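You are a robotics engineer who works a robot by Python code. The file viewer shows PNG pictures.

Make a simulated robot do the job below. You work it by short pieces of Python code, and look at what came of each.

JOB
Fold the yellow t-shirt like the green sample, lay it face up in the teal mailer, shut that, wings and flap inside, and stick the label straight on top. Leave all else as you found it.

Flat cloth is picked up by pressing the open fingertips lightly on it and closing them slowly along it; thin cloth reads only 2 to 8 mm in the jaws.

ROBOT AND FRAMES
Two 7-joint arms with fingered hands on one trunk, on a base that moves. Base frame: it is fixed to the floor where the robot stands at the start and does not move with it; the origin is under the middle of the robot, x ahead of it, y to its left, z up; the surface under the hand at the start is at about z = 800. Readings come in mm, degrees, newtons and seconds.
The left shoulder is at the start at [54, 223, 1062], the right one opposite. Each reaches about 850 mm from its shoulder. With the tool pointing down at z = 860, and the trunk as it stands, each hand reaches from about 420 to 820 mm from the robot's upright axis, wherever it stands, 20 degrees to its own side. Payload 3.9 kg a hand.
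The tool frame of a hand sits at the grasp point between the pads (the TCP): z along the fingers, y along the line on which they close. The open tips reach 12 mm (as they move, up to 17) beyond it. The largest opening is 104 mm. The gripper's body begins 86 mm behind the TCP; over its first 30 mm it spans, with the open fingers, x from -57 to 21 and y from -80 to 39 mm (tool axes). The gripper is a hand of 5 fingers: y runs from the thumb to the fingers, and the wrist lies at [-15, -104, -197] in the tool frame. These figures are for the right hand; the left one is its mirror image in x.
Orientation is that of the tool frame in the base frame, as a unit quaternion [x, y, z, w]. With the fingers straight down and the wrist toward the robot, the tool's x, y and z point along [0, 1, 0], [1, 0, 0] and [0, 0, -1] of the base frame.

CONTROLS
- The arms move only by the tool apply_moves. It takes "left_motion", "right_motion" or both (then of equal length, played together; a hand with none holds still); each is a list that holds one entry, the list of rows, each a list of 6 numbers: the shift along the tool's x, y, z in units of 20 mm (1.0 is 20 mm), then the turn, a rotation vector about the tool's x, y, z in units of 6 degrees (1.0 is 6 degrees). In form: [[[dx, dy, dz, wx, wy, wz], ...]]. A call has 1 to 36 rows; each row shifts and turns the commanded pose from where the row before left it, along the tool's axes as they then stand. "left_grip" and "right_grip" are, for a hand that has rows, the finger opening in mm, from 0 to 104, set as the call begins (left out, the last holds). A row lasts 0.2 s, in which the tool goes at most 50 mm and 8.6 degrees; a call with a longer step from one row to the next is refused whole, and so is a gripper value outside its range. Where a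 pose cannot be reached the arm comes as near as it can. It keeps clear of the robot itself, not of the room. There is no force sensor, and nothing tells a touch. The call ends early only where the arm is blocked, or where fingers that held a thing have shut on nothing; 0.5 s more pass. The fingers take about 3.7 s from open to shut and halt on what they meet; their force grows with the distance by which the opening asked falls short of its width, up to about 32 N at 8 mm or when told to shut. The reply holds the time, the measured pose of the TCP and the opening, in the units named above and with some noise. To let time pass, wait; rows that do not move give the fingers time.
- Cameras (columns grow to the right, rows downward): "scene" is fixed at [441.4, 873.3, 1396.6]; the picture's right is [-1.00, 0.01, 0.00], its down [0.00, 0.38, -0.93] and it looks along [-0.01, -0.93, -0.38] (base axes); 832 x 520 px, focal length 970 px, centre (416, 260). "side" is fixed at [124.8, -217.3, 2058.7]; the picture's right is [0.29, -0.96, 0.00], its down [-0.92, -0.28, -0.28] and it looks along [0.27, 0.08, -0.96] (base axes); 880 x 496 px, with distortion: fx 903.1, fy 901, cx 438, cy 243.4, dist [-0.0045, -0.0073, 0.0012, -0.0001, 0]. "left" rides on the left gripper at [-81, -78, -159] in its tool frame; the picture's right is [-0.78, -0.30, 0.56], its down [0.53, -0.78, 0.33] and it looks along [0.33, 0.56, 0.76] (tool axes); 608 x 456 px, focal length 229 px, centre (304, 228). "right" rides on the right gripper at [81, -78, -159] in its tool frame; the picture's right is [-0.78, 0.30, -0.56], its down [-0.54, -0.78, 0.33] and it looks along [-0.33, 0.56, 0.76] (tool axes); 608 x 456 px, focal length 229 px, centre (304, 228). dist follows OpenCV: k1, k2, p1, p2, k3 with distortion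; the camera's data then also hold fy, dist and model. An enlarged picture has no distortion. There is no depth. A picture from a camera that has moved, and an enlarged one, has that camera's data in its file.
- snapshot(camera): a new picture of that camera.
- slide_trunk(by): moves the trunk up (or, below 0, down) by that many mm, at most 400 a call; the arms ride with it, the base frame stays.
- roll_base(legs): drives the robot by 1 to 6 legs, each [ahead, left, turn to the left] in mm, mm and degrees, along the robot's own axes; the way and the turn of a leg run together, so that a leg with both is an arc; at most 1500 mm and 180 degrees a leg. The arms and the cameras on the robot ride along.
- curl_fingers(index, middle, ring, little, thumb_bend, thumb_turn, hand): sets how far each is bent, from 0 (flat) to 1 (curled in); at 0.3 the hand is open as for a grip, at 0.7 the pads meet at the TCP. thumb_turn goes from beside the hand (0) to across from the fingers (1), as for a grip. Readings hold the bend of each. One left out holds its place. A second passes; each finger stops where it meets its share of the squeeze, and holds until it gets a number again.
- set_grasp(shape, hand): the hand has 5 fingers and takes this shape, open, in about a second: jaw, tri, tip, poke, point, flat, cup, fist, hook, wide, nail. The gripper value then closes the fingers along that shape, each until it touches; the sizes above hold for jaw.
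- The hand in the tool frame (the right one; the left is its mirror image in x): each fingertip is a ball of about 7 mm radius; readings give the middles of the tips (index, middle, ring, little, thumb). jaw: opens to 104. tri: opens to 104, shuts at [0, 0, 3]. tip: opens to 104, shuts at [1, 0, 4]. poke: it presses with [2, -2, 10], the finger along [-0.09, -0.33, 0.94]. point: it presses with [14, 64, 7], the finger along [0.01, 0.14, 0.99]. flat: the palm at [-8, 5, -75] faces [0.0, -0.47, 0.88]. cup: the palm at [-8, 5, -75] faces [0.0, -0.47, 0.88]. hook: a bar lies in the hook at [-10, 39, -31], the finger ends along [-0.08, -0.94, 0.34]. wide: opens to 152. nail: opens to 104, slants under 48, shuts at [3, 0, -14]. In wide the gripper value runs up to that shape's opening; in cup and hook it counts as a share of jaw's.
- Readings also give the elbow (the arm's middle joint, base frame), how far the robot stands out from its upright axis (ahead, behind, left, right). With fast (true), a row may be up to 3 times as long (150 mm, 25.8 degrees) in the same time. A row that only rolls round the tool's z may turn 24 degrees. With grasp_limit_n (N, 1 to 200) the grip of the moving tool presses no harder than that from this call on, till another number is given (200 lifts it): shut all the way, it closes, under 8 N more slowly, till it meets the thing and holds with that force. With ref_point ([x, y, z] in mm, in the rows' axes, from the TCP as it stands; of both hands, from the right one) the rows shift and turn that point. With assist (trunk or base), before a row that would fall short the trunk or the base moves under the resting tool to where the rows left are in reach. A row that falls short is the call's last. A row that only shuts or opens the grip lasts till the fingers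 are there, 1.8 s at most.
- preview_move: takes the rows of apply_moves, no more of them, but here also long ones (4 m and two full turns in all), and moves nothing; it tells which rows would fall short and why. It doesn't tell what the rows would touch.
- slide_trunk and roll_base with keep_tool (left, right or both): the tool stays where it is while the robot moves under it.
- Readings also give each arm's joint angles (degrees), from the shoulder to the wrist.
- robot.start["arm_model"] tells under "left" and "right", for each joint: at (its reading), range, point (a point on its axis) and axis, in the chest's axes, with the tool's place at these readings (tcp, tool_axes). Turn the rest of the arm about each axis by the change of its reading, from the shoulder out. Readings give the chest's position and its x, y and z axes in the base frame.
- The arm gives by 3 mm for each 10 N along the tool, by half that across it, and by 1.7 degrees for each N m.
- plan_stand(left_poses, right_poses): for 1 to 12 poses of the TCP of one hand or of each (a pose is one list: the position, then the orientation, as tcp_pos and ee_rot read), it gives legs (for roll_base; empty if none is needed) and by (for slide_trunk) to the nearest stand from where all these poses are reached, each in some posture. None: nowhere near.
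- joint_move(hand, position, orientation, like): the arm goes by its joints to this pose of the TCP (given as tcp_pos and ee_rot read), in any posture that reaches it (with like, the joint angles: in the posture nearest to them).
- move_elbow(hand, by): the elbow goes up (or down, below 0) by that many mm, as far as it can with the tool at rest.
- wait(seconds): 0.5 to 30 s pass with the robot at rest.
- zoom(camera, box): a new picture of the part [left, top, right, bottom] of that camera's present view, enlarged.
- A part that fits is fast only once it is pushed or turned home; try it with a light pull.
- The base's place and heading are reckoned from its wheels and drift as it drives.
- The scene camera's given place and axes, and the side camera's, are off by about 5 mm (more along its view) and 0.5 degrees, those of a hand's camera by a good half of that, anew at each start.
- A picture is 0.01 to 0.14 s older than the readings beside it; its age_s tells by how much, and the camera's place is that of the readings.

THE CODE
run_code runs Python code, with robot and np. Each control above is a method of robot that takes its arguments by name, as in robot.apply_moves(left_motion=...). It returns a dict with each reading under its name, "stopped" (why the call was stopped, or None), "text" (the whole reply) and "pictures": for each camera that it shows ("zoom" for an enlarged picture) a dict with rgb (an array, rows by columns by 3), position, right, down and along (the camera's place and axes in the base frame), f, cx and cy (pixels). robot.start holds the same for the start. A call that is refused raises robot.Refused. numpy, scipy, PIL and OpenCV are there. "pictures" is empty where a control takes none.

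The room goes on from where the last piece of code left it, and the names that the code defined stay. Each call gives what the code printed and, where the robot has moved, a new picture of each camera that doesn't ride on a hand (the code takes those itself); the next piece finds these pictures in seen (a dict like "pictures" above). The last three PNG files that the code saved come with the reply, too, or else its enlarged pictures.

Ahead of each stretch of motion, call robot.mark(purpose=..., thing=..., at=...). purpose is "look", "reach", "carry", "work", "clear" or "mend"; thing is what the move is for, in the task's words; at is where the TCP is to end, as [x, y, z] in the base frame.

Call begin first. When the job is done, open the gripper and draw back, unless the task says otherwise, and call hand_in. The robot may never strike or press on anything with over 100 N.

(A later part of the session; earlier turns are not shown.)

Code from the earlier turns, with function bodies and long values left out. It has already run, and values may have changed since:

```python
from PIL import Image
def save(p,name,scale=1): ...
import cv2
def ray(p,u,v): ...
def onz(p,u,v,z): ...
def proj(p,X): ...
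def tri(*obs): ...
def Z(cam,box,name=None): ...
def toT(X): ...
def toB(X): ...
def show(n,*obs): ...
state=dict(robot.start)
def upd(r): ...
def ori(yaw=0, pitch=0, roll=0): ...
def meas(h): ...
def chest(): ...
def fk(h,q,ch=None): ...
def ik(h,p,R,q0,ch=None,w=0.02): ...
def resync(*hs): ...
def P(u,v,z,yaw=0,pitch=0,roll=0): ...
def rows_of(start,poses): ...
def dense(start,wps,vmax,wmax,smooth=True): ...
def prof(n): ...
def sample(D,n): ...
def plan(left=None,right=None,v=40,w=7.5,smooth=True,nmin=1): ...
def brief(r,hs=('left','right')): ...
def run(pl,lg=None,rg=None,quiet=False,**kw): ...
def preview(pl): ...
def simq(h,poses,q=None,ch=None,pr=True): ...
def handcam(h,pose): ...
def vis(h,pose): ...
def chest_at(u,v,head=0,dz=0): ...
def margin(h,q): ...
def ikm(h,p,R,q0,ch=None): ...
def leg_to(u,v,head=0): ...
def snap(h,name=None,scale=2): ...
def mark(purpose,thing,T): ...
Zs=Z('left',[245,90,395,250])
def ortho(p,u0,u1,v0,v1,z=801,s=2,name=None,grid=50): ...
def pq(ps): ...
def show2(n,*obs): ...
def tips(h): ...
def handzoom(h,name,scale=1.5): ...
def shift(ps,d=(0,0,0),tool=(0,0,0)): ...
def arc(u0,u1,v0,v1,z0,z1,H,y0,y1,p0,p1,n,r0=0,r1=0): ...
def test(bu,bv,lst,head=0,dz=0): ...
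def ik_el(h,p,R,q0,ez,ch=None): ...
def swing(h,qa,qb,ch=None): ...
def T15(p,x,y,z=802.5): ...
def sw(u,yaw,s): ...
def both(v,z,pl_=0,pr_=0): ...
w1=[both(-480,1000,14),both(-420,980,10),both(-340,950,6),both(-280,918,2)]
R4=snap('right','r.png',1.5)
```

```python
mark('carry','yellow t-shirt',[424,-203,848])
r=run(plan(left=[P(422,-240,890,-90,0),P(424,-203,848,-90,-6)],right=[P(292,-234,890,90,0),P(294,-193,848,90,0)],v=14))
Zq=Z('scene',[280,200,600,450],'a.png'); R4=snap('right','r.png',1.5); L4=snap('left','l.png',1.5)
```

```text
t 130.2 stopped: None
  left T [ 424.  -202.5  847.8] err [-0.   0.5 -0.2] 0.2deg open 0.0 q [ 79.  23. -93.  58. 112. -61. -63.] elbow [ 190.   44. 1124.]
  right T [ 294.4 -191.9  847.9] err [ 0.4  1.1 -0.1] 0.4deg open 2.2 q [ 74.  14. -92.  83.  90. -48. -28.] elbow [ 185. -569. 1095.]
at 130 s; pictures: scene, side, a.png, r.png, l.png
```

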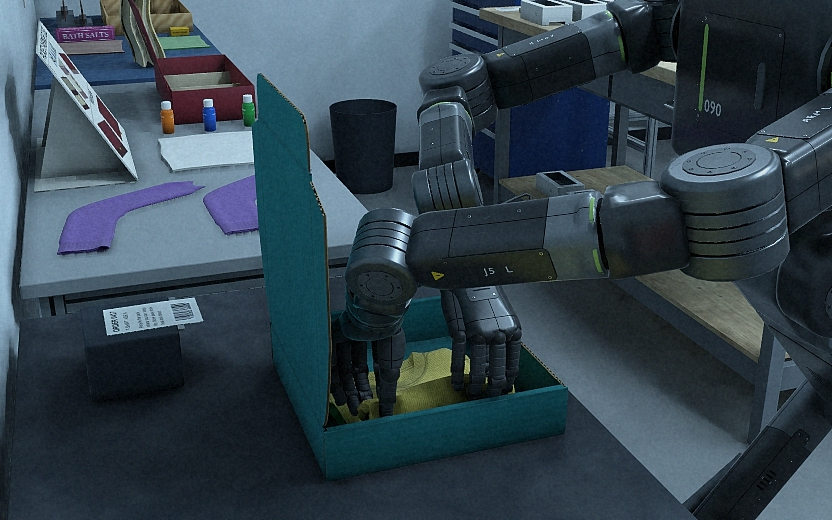

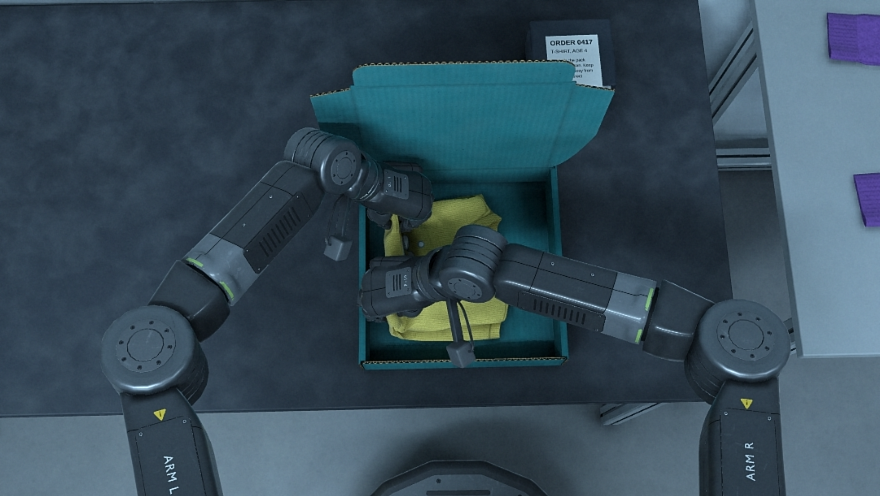

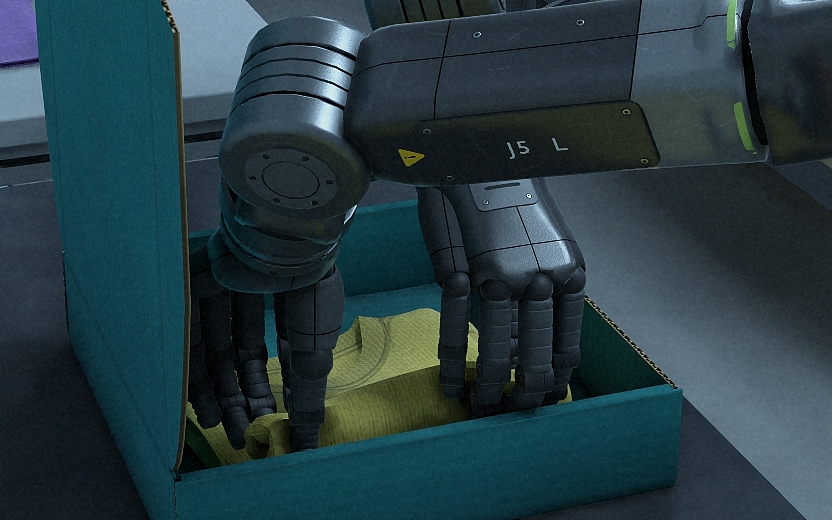

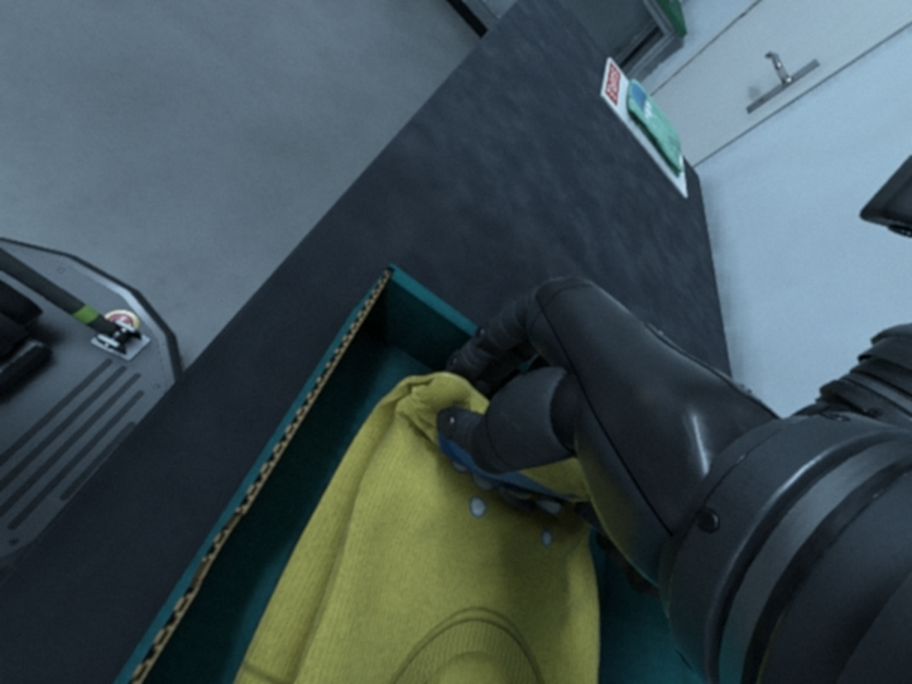

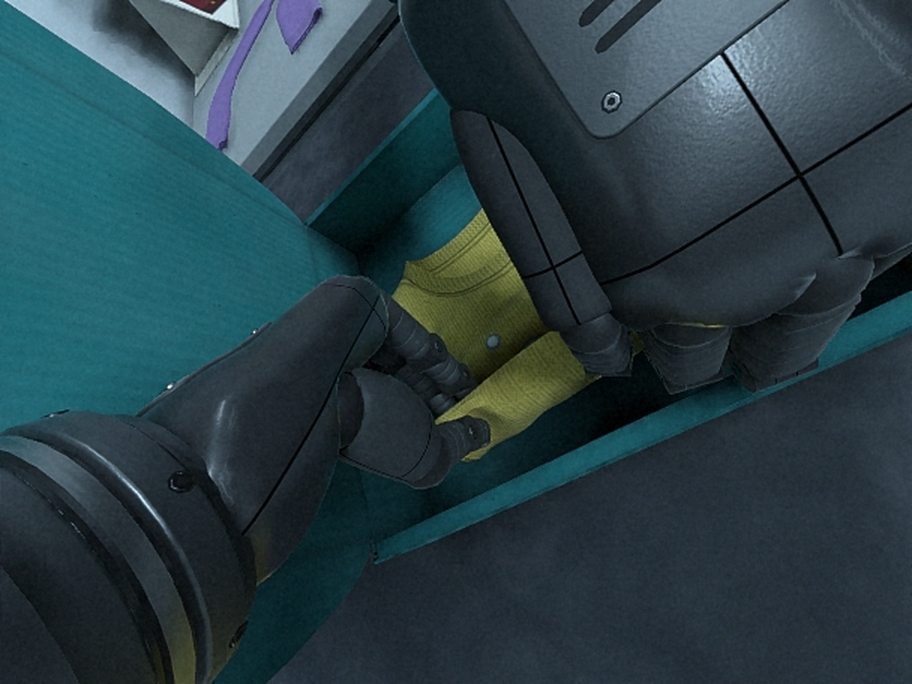

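```python
mark('carry','yellow t-shirt',[424,-217,830])
r=run(plan(left=[P(424,-206,834,-90,-3),P(424,-219,830,-90,0)],right=[P(294,-196,834,90,-4),P(294,-207,830,90,-8)],v=7))
Zq=Z('side',[340,160,590,380],'a.png'); R4=snap('right','r.png',1.5); L4=snap('left','l.png',1.5)
```

```text
t 131.8 stopped: None
  left T [ 424.2 -216.6  832. ] err [0.2 2.4 2. ] 0.3deg open 0.0 q [ 75.  22. -89.  55. 115. -59. -68.] elbow [ 186.   39. 1103.]
  right T [ 294.  -205.2  830.5] err [0.  1.8 0.5] 0.2deg open 2.0 q [ 76.  11. -95.  81.  87. -53. -24.] elbow [ 189. -554. 1101.]
at 132 s; pictures: scene, side, a.png, r.png, l.png
```

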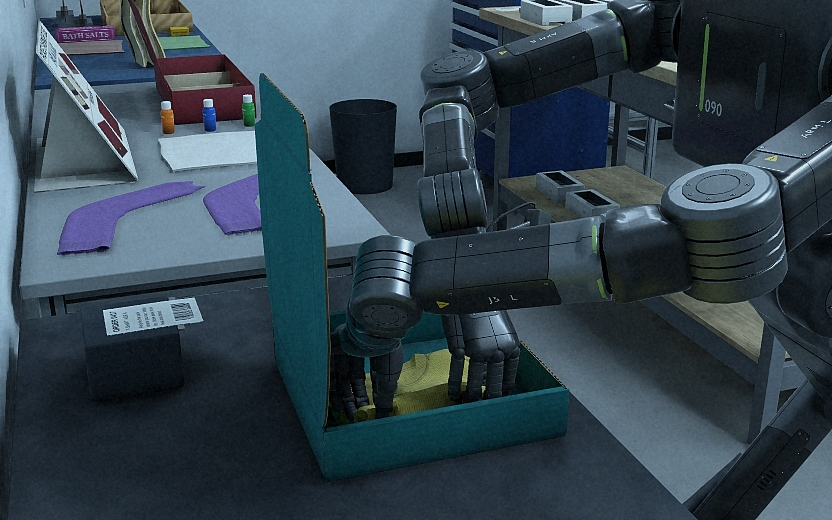

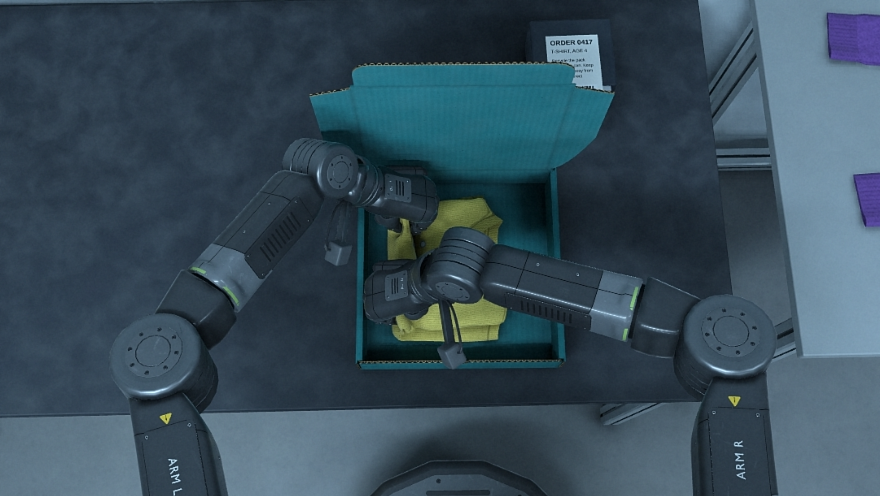

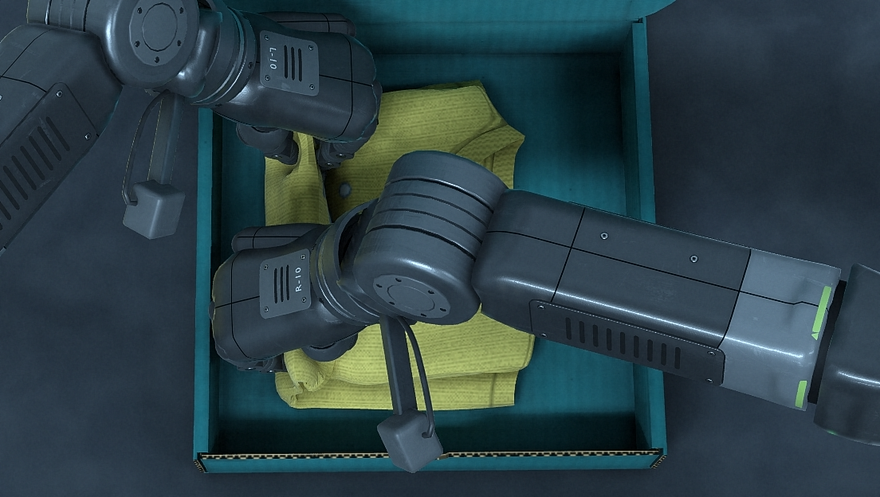

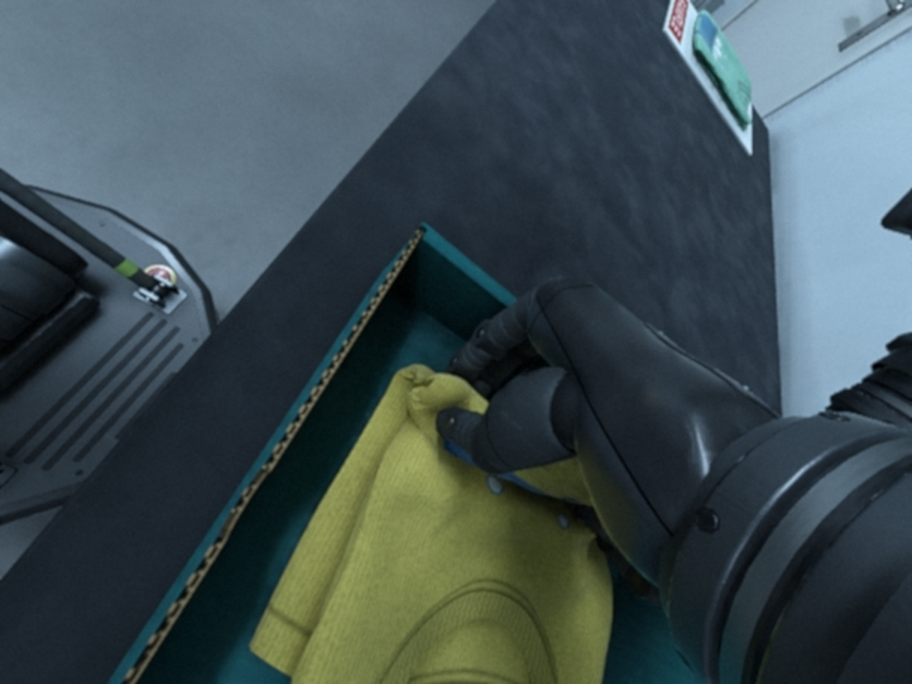

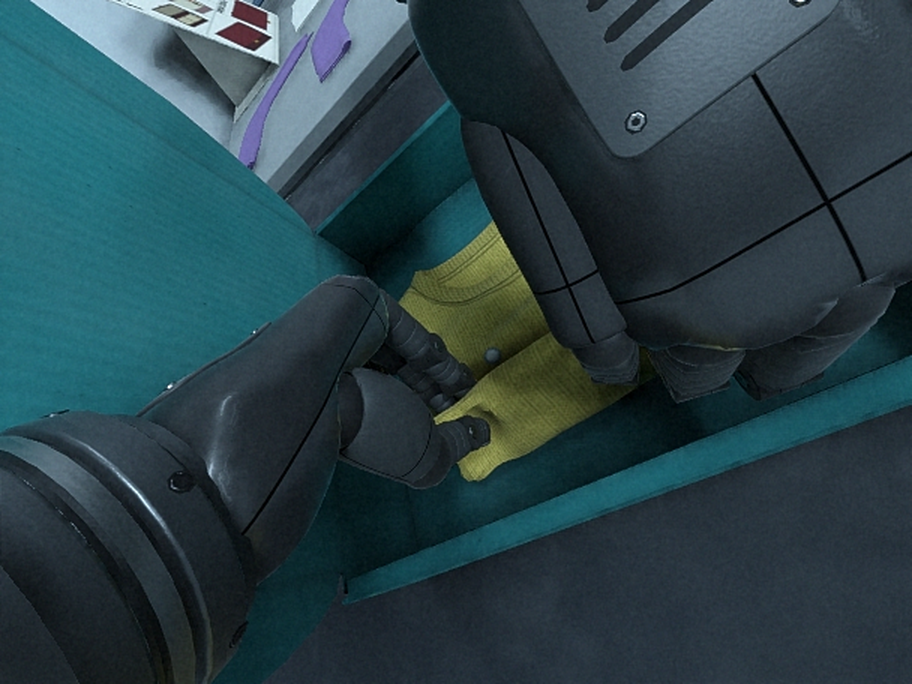

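```python
mark('clear','yellow t-shirt',[420,-200,885])
r=run(plan(left=[P(421,-199,855,-90,-4)],right=[P(294,-188,855,90,0)],v=9),quiet=True)
r=run(plan(left=[P(421,-199,858,-90,-4),P(421,-200,868,-90,-2),P(421,-206,895,-90,0)],right=[P(294,-188,858,90,0),P(294,-189,868,90,0),P(294,-198,895,90,0)],v=6,nmin=8),lg=28,rg=28)
Zq=Z('side',[340,160,590,380],'a.png'); R4=snap('right','r.png',1.5); L4=snap('left','l.png',1.5)
```

```text
t 135.7 stopped: None
  left T [ 420.8 -204.7  895.5] err [-0.2  1.3  0.5] 0.3deg open 27.2 q [ 81.  27. -89.  63. 116. -62. -63.] elbow [ 185.   66. 1138.]
  right T [ 294.5 -197.4  894.6] err [ 0.5  0.6 -0.4] 0.4deg open 30.4 q [ 78.  16. -90.  87.  92. -52. -25.] elbow [ 190. -579. 1120.]
at 136 s; pictures: scene, side, a.png, r.png, l.png
```

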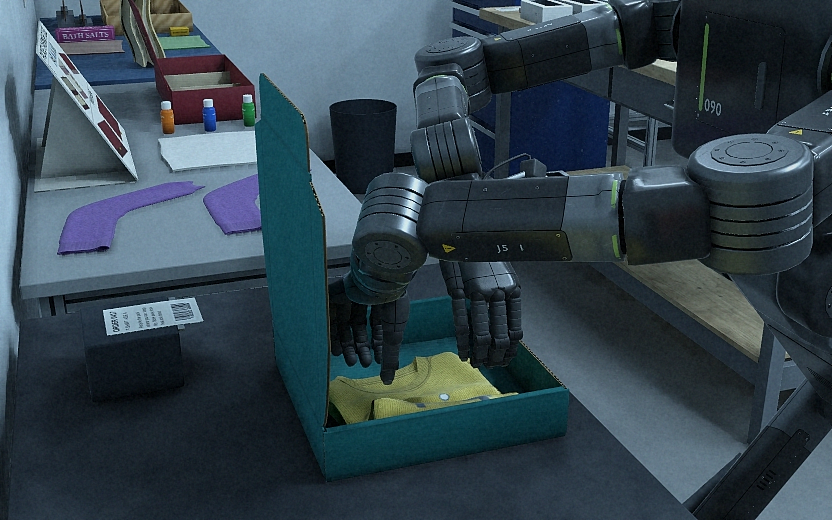

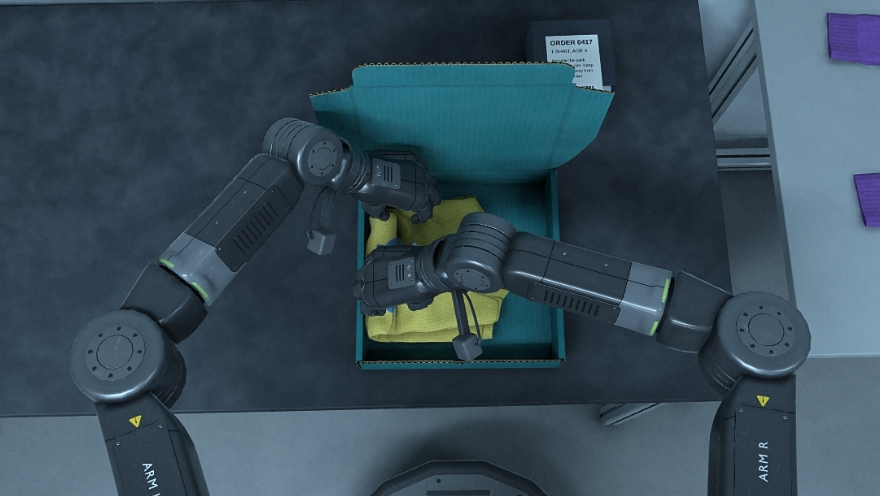

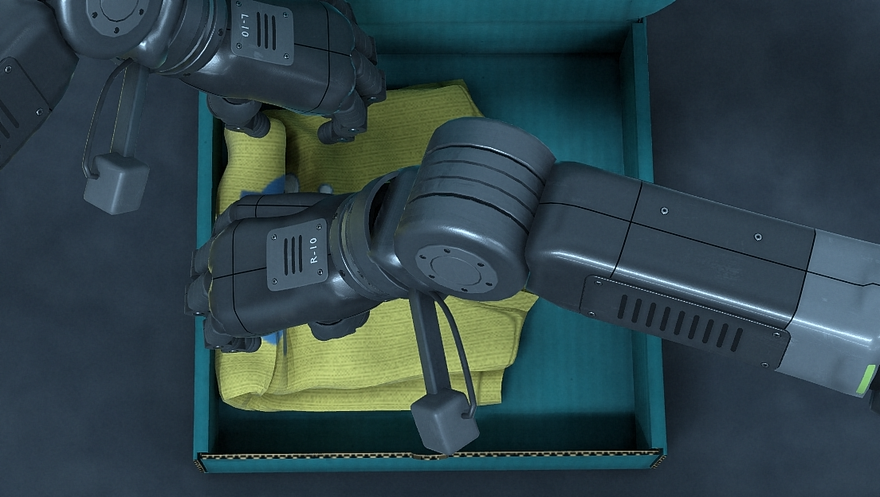

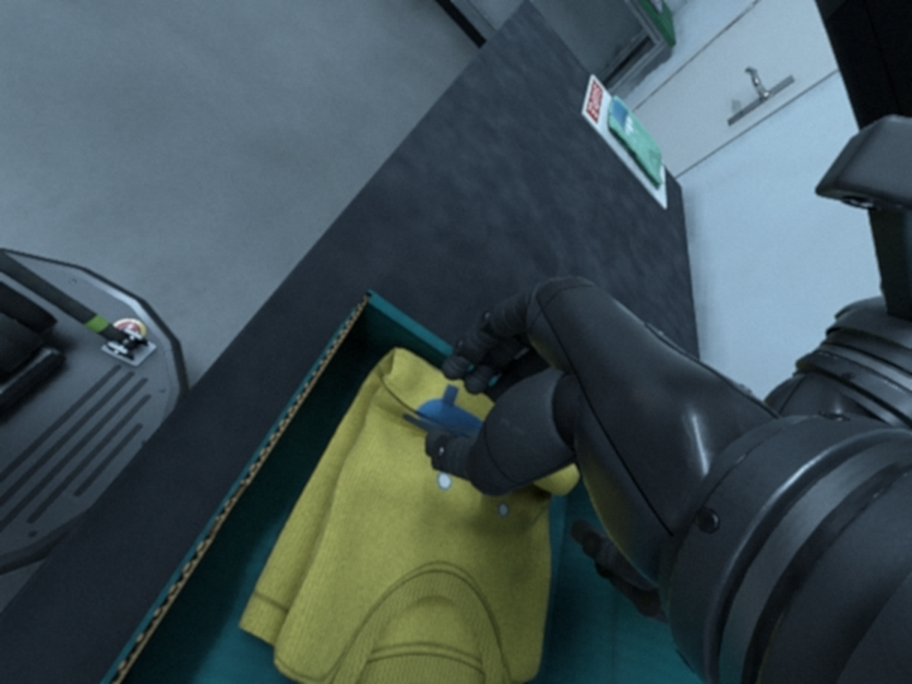

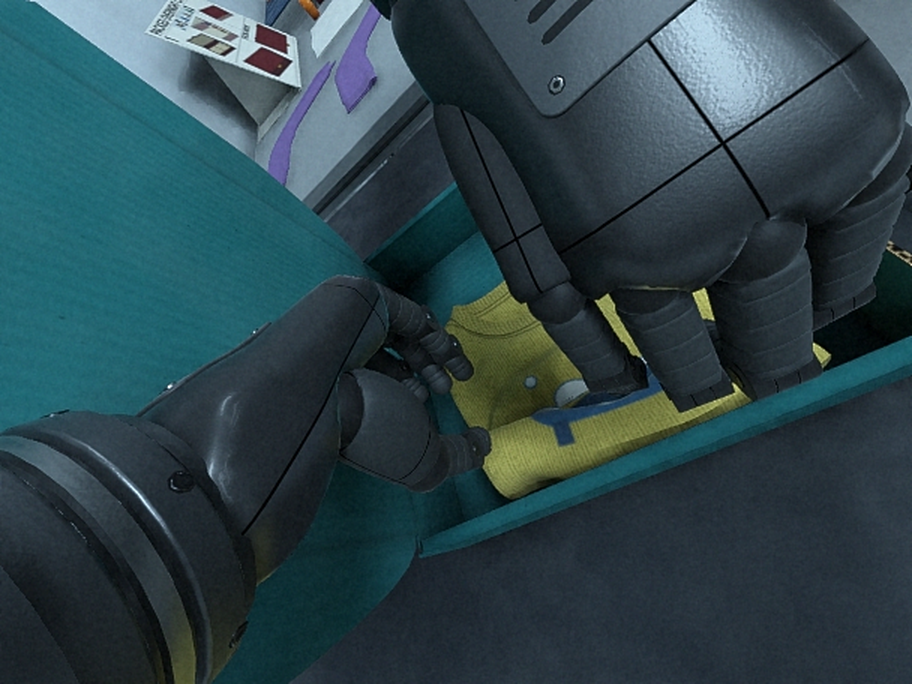

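```python
Z1=Z('left',[270,200,580,360]); save(Z1,'l.png',2)
Z2=Z('right',[200,200,400,380]); save(Z2,'r.png',2)
Z3=Z('scene',[320,330,540,440],'a.png')
show('roll near end',(Z2,0,0),(Z3,0,0)) if False else None
print(T15(R4,370,290,861),T15(L4,421,557,861))
```

```text
[ 226.7 -140.6  861. ] [ 498.7 -147.2  861. ]
at 136 s; pictures: l.png, r.png, a.png
```

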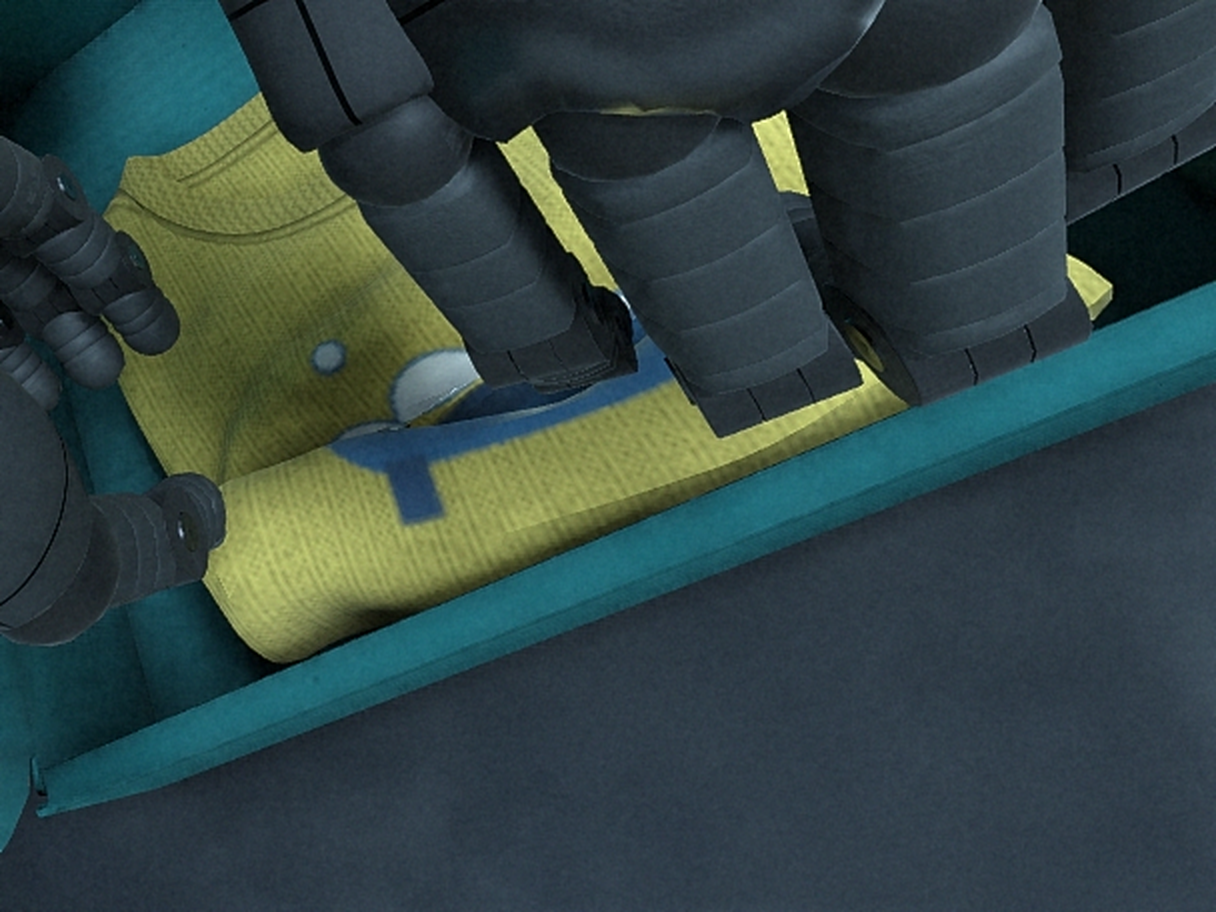

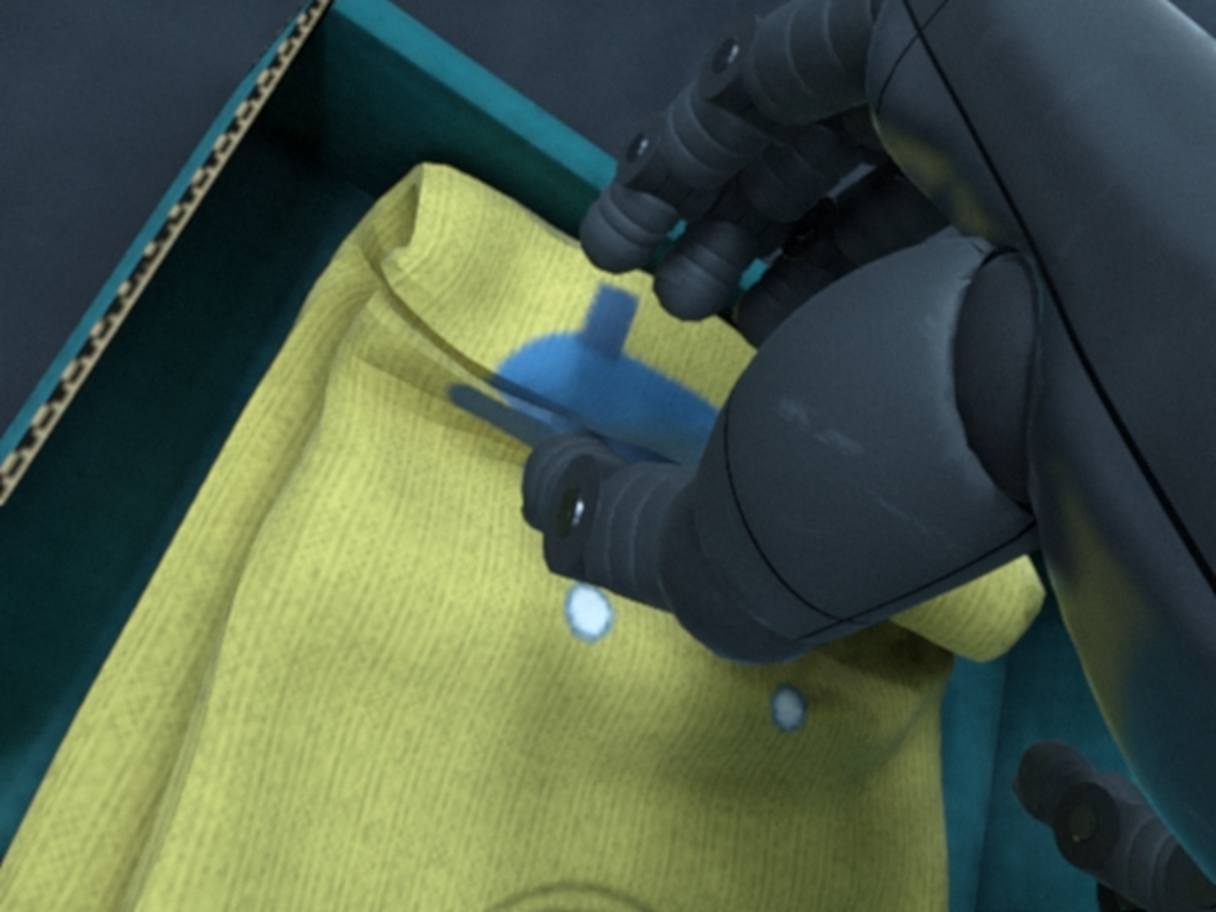

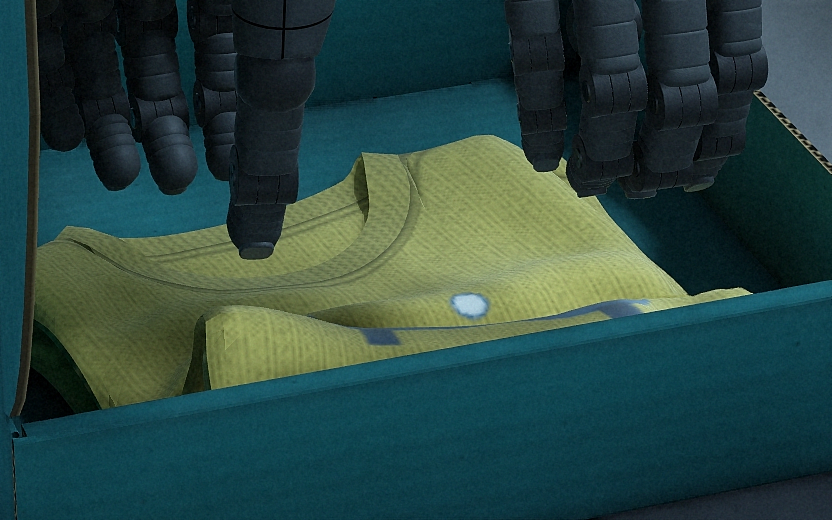

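```python
mark('work','yellow t-shirt',[424,-335,870])
r=run(plan(left=[P(424,-265,880,-90,2),P(424,-278,845,-90,2),P(424,-278,824,-90,2)],right=[P(312,-270,880,90,2),P(312,-285,845,90,2),P(312,-285,824,90,2)],v=14))
r=run(plan(left=[P(424,-332,824,-90,2)],right=[P(312,-335,824,90,2)],v=9))
Zq=Z('side',[340,160,590,380],'a.png'); R4=snap('right','r.png',1.5); Z3=Z('scene',[300,290,580,450],'b.png')
```

```text
t 138.6 stopped: None
  left T [ 423.8 -277.2  824.9] err [-0.2  0.8  0.9] 0.3deg open 27.2 q [ 74.  15. -89.  51. 115. -56. -67.] elbow [ 194.    0. 1094.]
  right T [ 312.5 -284.7  824.2] err [0.5 0.3 0.2] 0.3deg open 27.9 q [ 70.  27. -89.  85.  96. -48. -43.] elbow [ 156. -639. 1079.]
t 141.0 stopped: None
  left T [ 423.9 -332.1  824.2] err [-0.1 -0.1  0.2] 0.1deg open 28.6 q [ 74.   6. -90.  44. 116. -55. -66.] elbow [ 199.  -48. 1094.]
  right T [ 312.6 -334.6  824.3] err [0.6 0.4 0.3] 0.2deg open 17.3 q [ 69.  34. -88.  88. 100. -49. -49.] elbow [ 138. -674. 1084.]
at 141 s; pictures: scene, side, a.png, r.png, b.png
```

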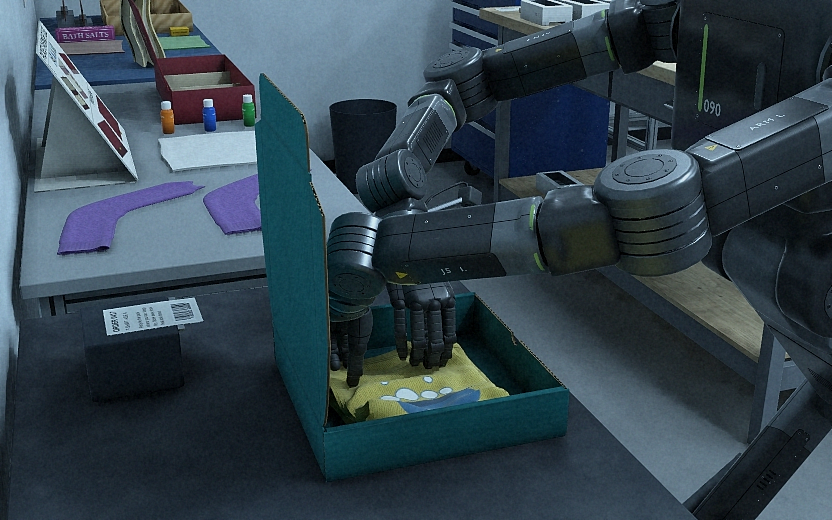

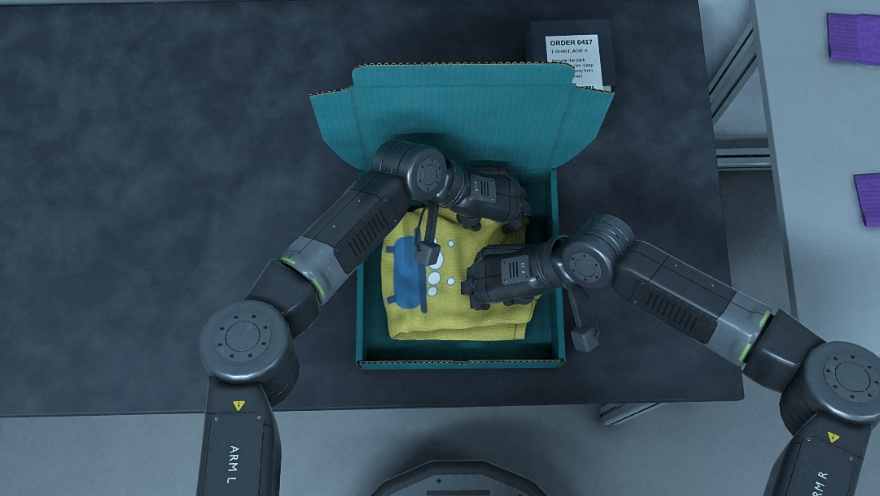

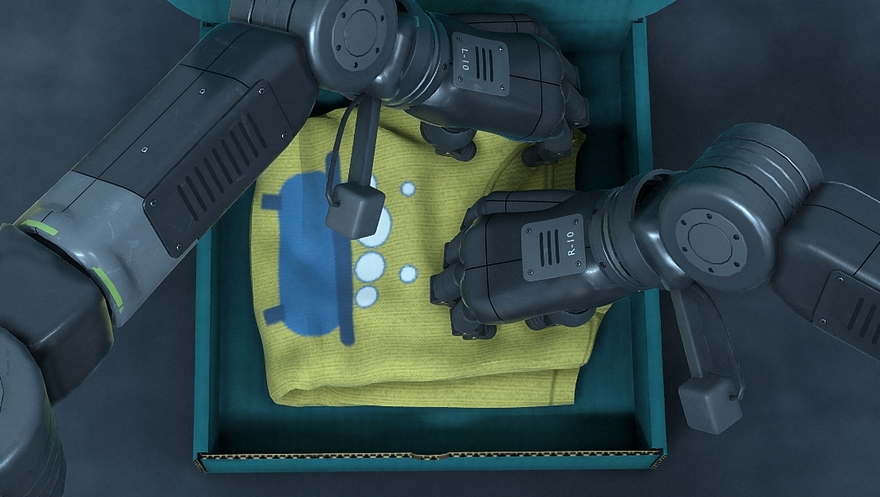

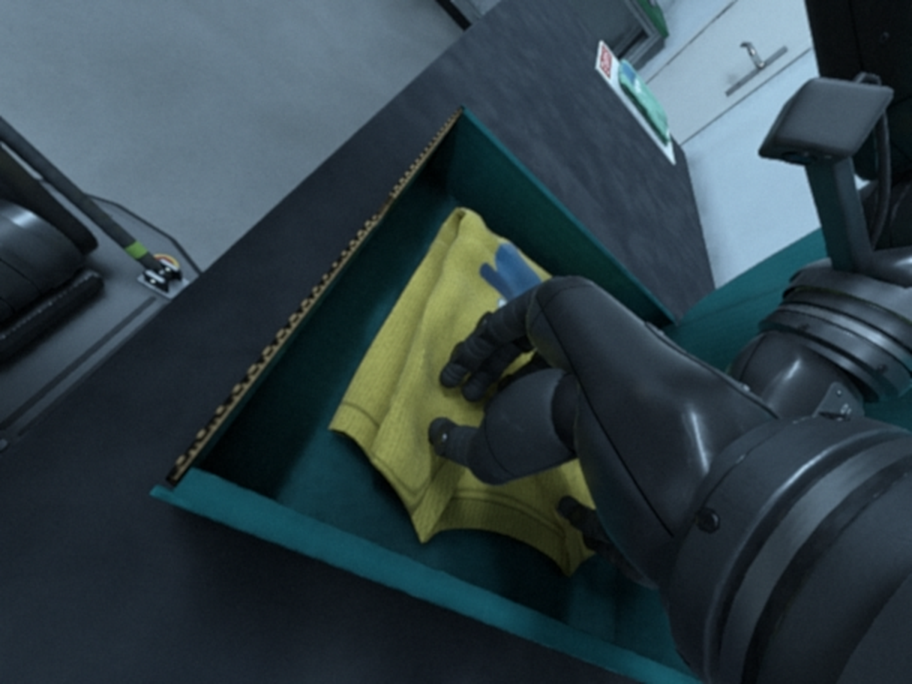

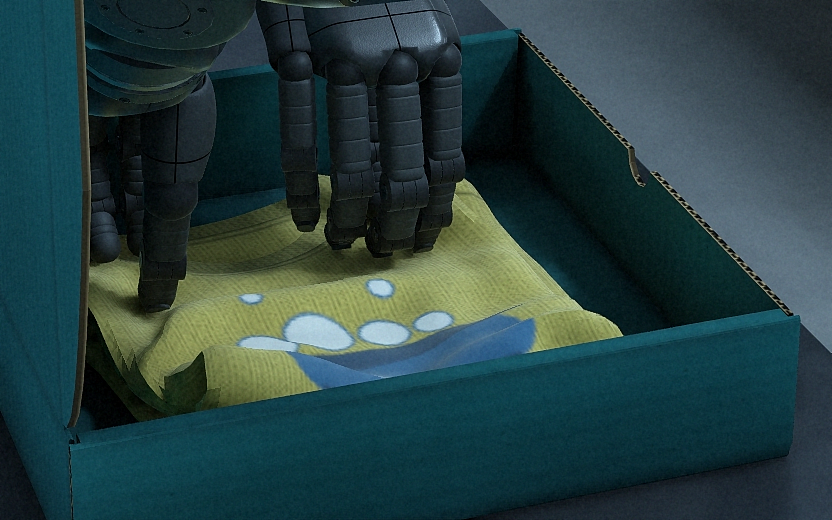

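```python
L4=snap('left','l.png',1.5)
Z3=Z('scene',[320,360,420,440],'b.png'); Zq=Z('side',[360,185,460,265],'a.png')
print(state['right_fingertips'])
```

```text
[[6.1, 16.1, 4.3], [-10.9, 16.6, 2.3], [-27.4, 10.0, 0.0], [-42.2, 12.2, -11.7], [-0.1, -16.1, 2.4]]
at 141 s; pictures: l.png, b.png, a.png
```

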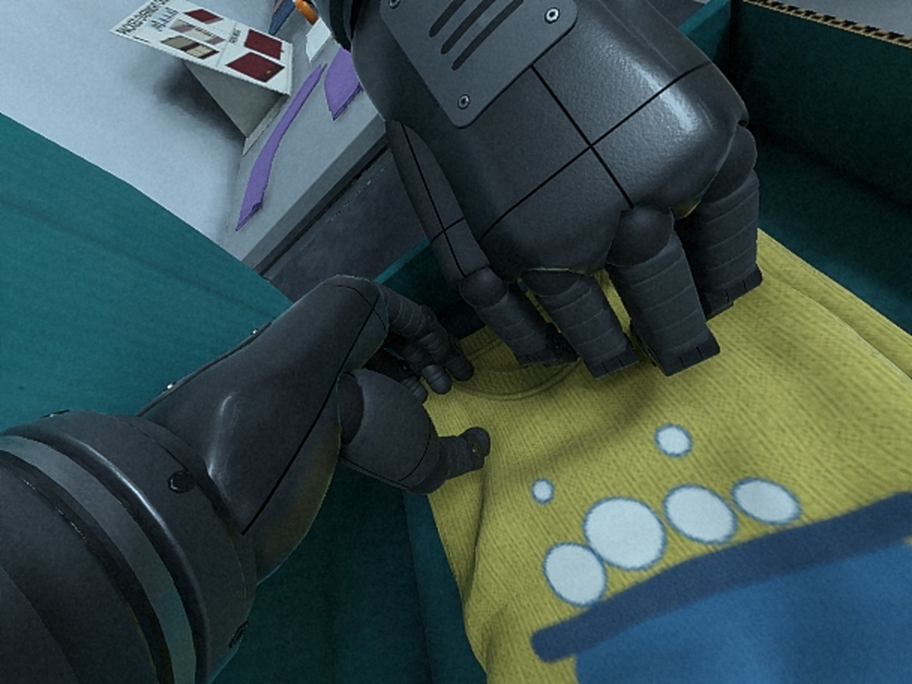

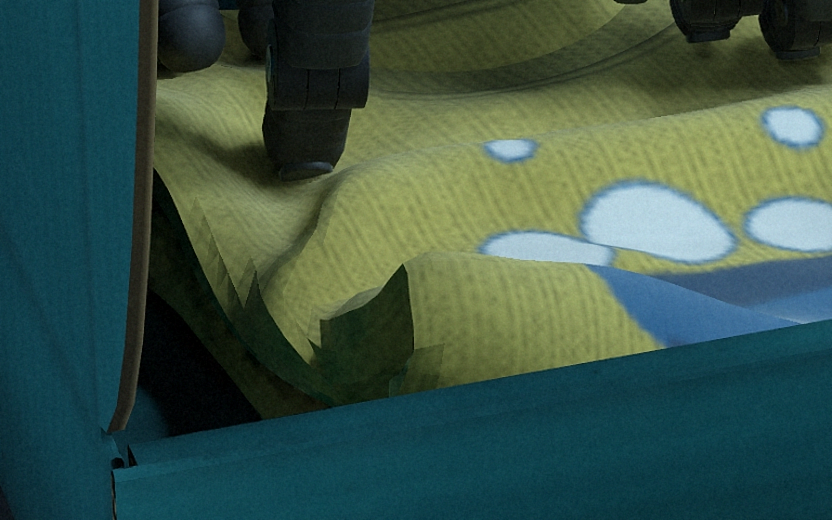

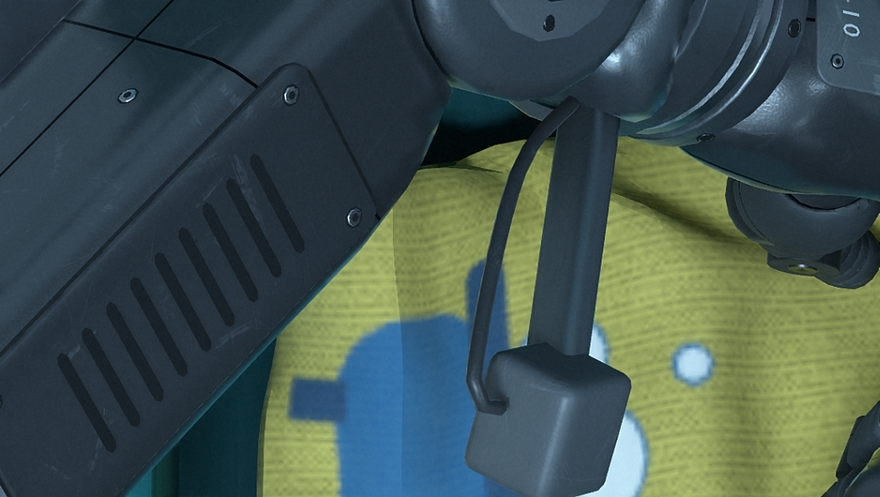

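```python
mark('work','yellow t-shirt',[428,-200,830])
r=run(plan(left=[P(426,-320,852,-90,-4),P(430,-250,850,-90,-10),P(430,-228,832,-90,-10),P(430,-201,831,-90,-10)],v=14))
Z3=Z('scene',[300,290,580,450],'b.png')
mark('clear','yellow t-shirt',[400,-150,960])
r=run(plan(left=[P(428,-203,880,-90,-6),P(400,-150,960,-80,0)],right=[P(312,-337,880,90,2),P(330,-410,960,80,0)],v=24))
Zq=Z('side',[340,160,590,380],'a.png'); Z3=Z('scene',[300,290,580,450],'c.png')
```

```text
t 144.3 stopped: None
  left T [ 430.2 -201.1  830.9] err [ 0.2 -0.1 -0.1] 0.2deg open 26.5 q [ 79.  19. -95.  53. 110. -61. -63.] elbow [ 195.   24. 1121.]
t 146.8 stopped: None
  left T [ 400.3 -149.2  959.8] err [ 0.3  0.8 -0.2] 0.2deg open 26.3 q [ 89.  41. -91.  79. 115. -59. -49.] elbow [ 151.  135. 1178.]
  right T [ 330.2 -409.2  960.6] err [0.2 0.8 0.6] 0.4deg open 27.9 q [ 82.  46. -82.  97. 104. -60. -36.] elbow [ 113. -731. 1154.]
at 147 s; pictures: scene, side, b.png, a.png, c.png
```

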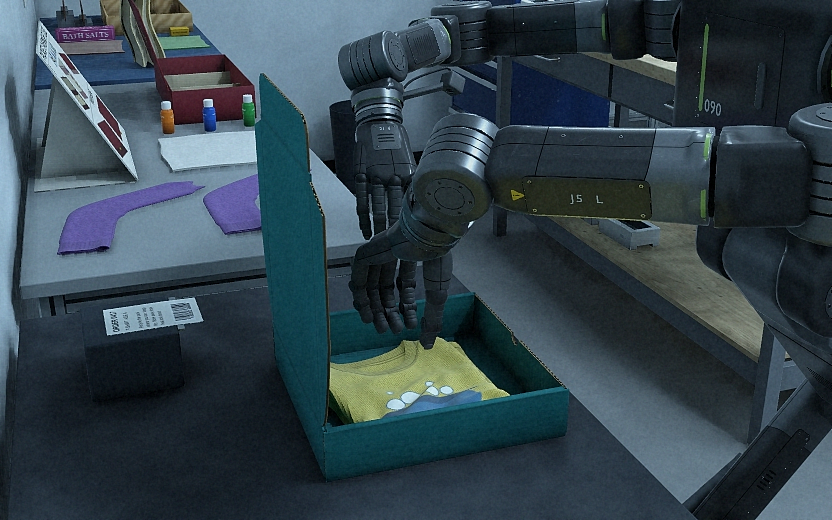

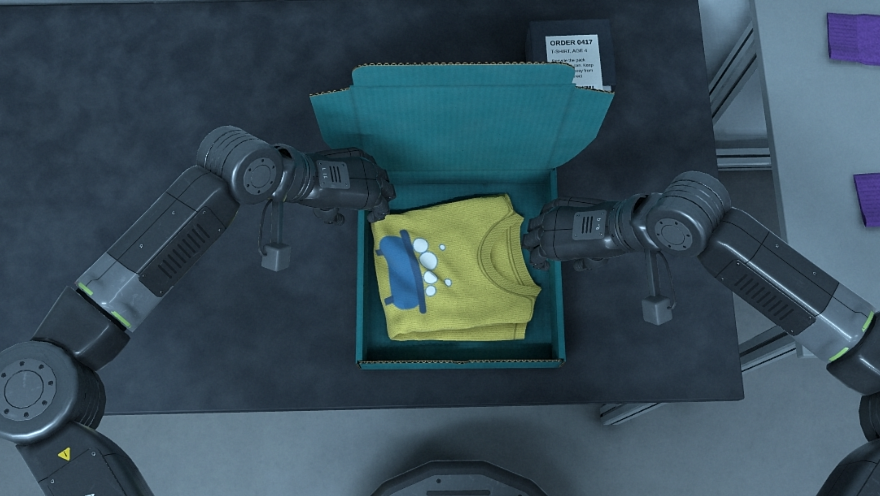

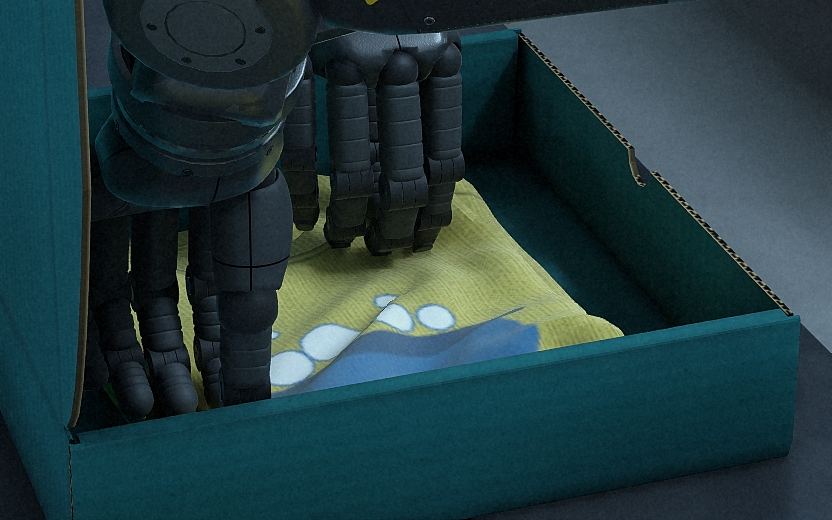

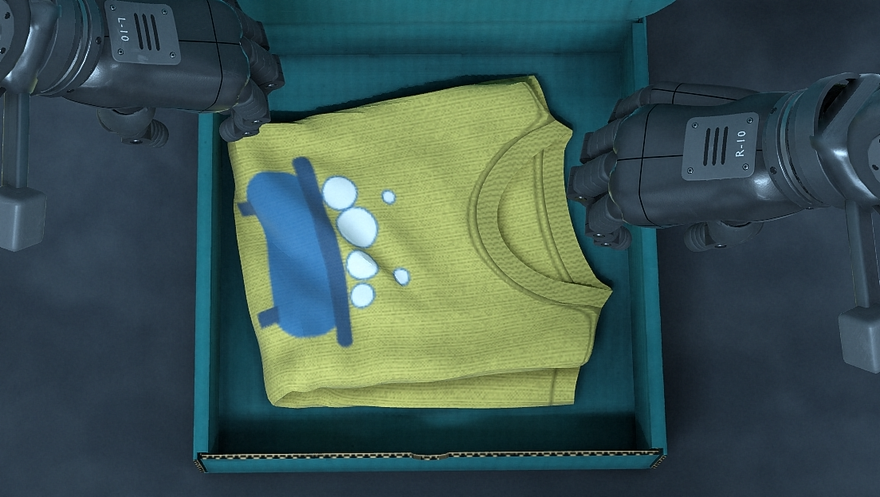

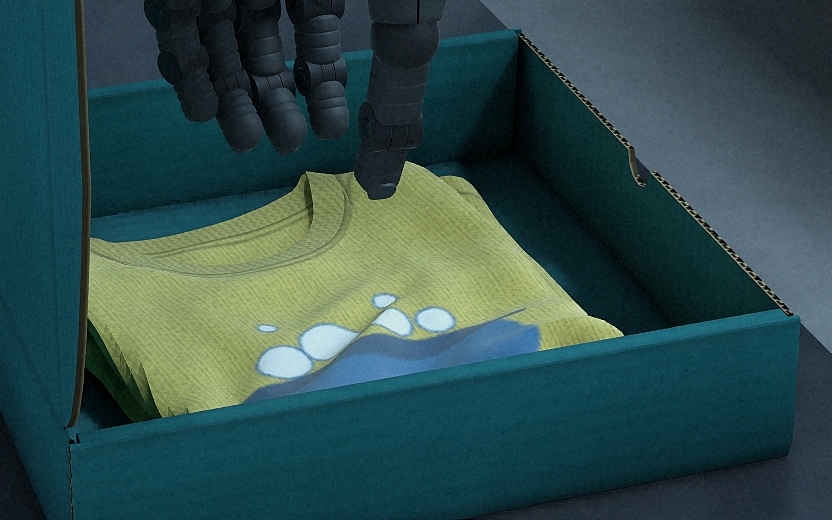

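```python
im=ortho(Zq,220,520,-430,-130,z=815,s=3,grid=0)
hsv=cv2.cvtColor(im,cv2.COLOR_RGB2HSV)
m=((hsv[...,0]>22)&(hsv[...,0]<50)&(hsv[...,1]>60)&(hsv[...,2]>40)).astype(np.uint8)
m=cv2.morphologyEx(m,cv2.MORPH_OPEN,np.ones((3,3),np.uint8))
cs,_=cv2.findContours(m,cv2.RETR_EXTERNAL,cv2.CHAIN_APPROX_NONE); c=max(cs,key=cv2.contourArea); hull=cv2.convexHull(c)
rc=cv2.minAreaRect(c); print('yellow rect',np.array(rc[1])/3,rc[2],'hull area',cv2.contourArea(hull)/9)
cv2.polylines(im,[cv2.boxPoints(rc).astype(np.int32)],True,(255,0,0),1); Image.fromarray(im).save('a.png')
im2=ortho(Zs,380,720,540,880,z=815,s=3,grid=0); hsv=cv2.cvtColor(im2,cv2.COLOR_RGB2HSV)
m=((hsv[...,0]>65)&(hsv[...,0]<90)&(hsv[...,1]>50)).astype(np.uint8); m=cv2.morphologyEx(m,cv2.MORPH_OPEN,np.ones((5,5),np.uint8))
cs,_=cv2.findContours(m,cv2.RETR_EXTERNAL,cv2.CHAIN_APPROX_NONE); c=max(cs,key=cv2.contourArea); rc=cv2.minAreaRect(c); print('sample rect',np.array(rc[1])/3,rc[2],cv2.contourArea(cv2.convexHull(c))/9)
L4=snap('left','l.png',1.5); R4=snap('right','r.png',1.5)
```

```text
yellow rect [216.3 225.3] 79.57418823242188 hull area 43433.833333333336
sample rect [197.4 219.8] 1.7357045412063599 40192.11111111111
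at 147 s; pictures: a.png, l.png, r.png
```

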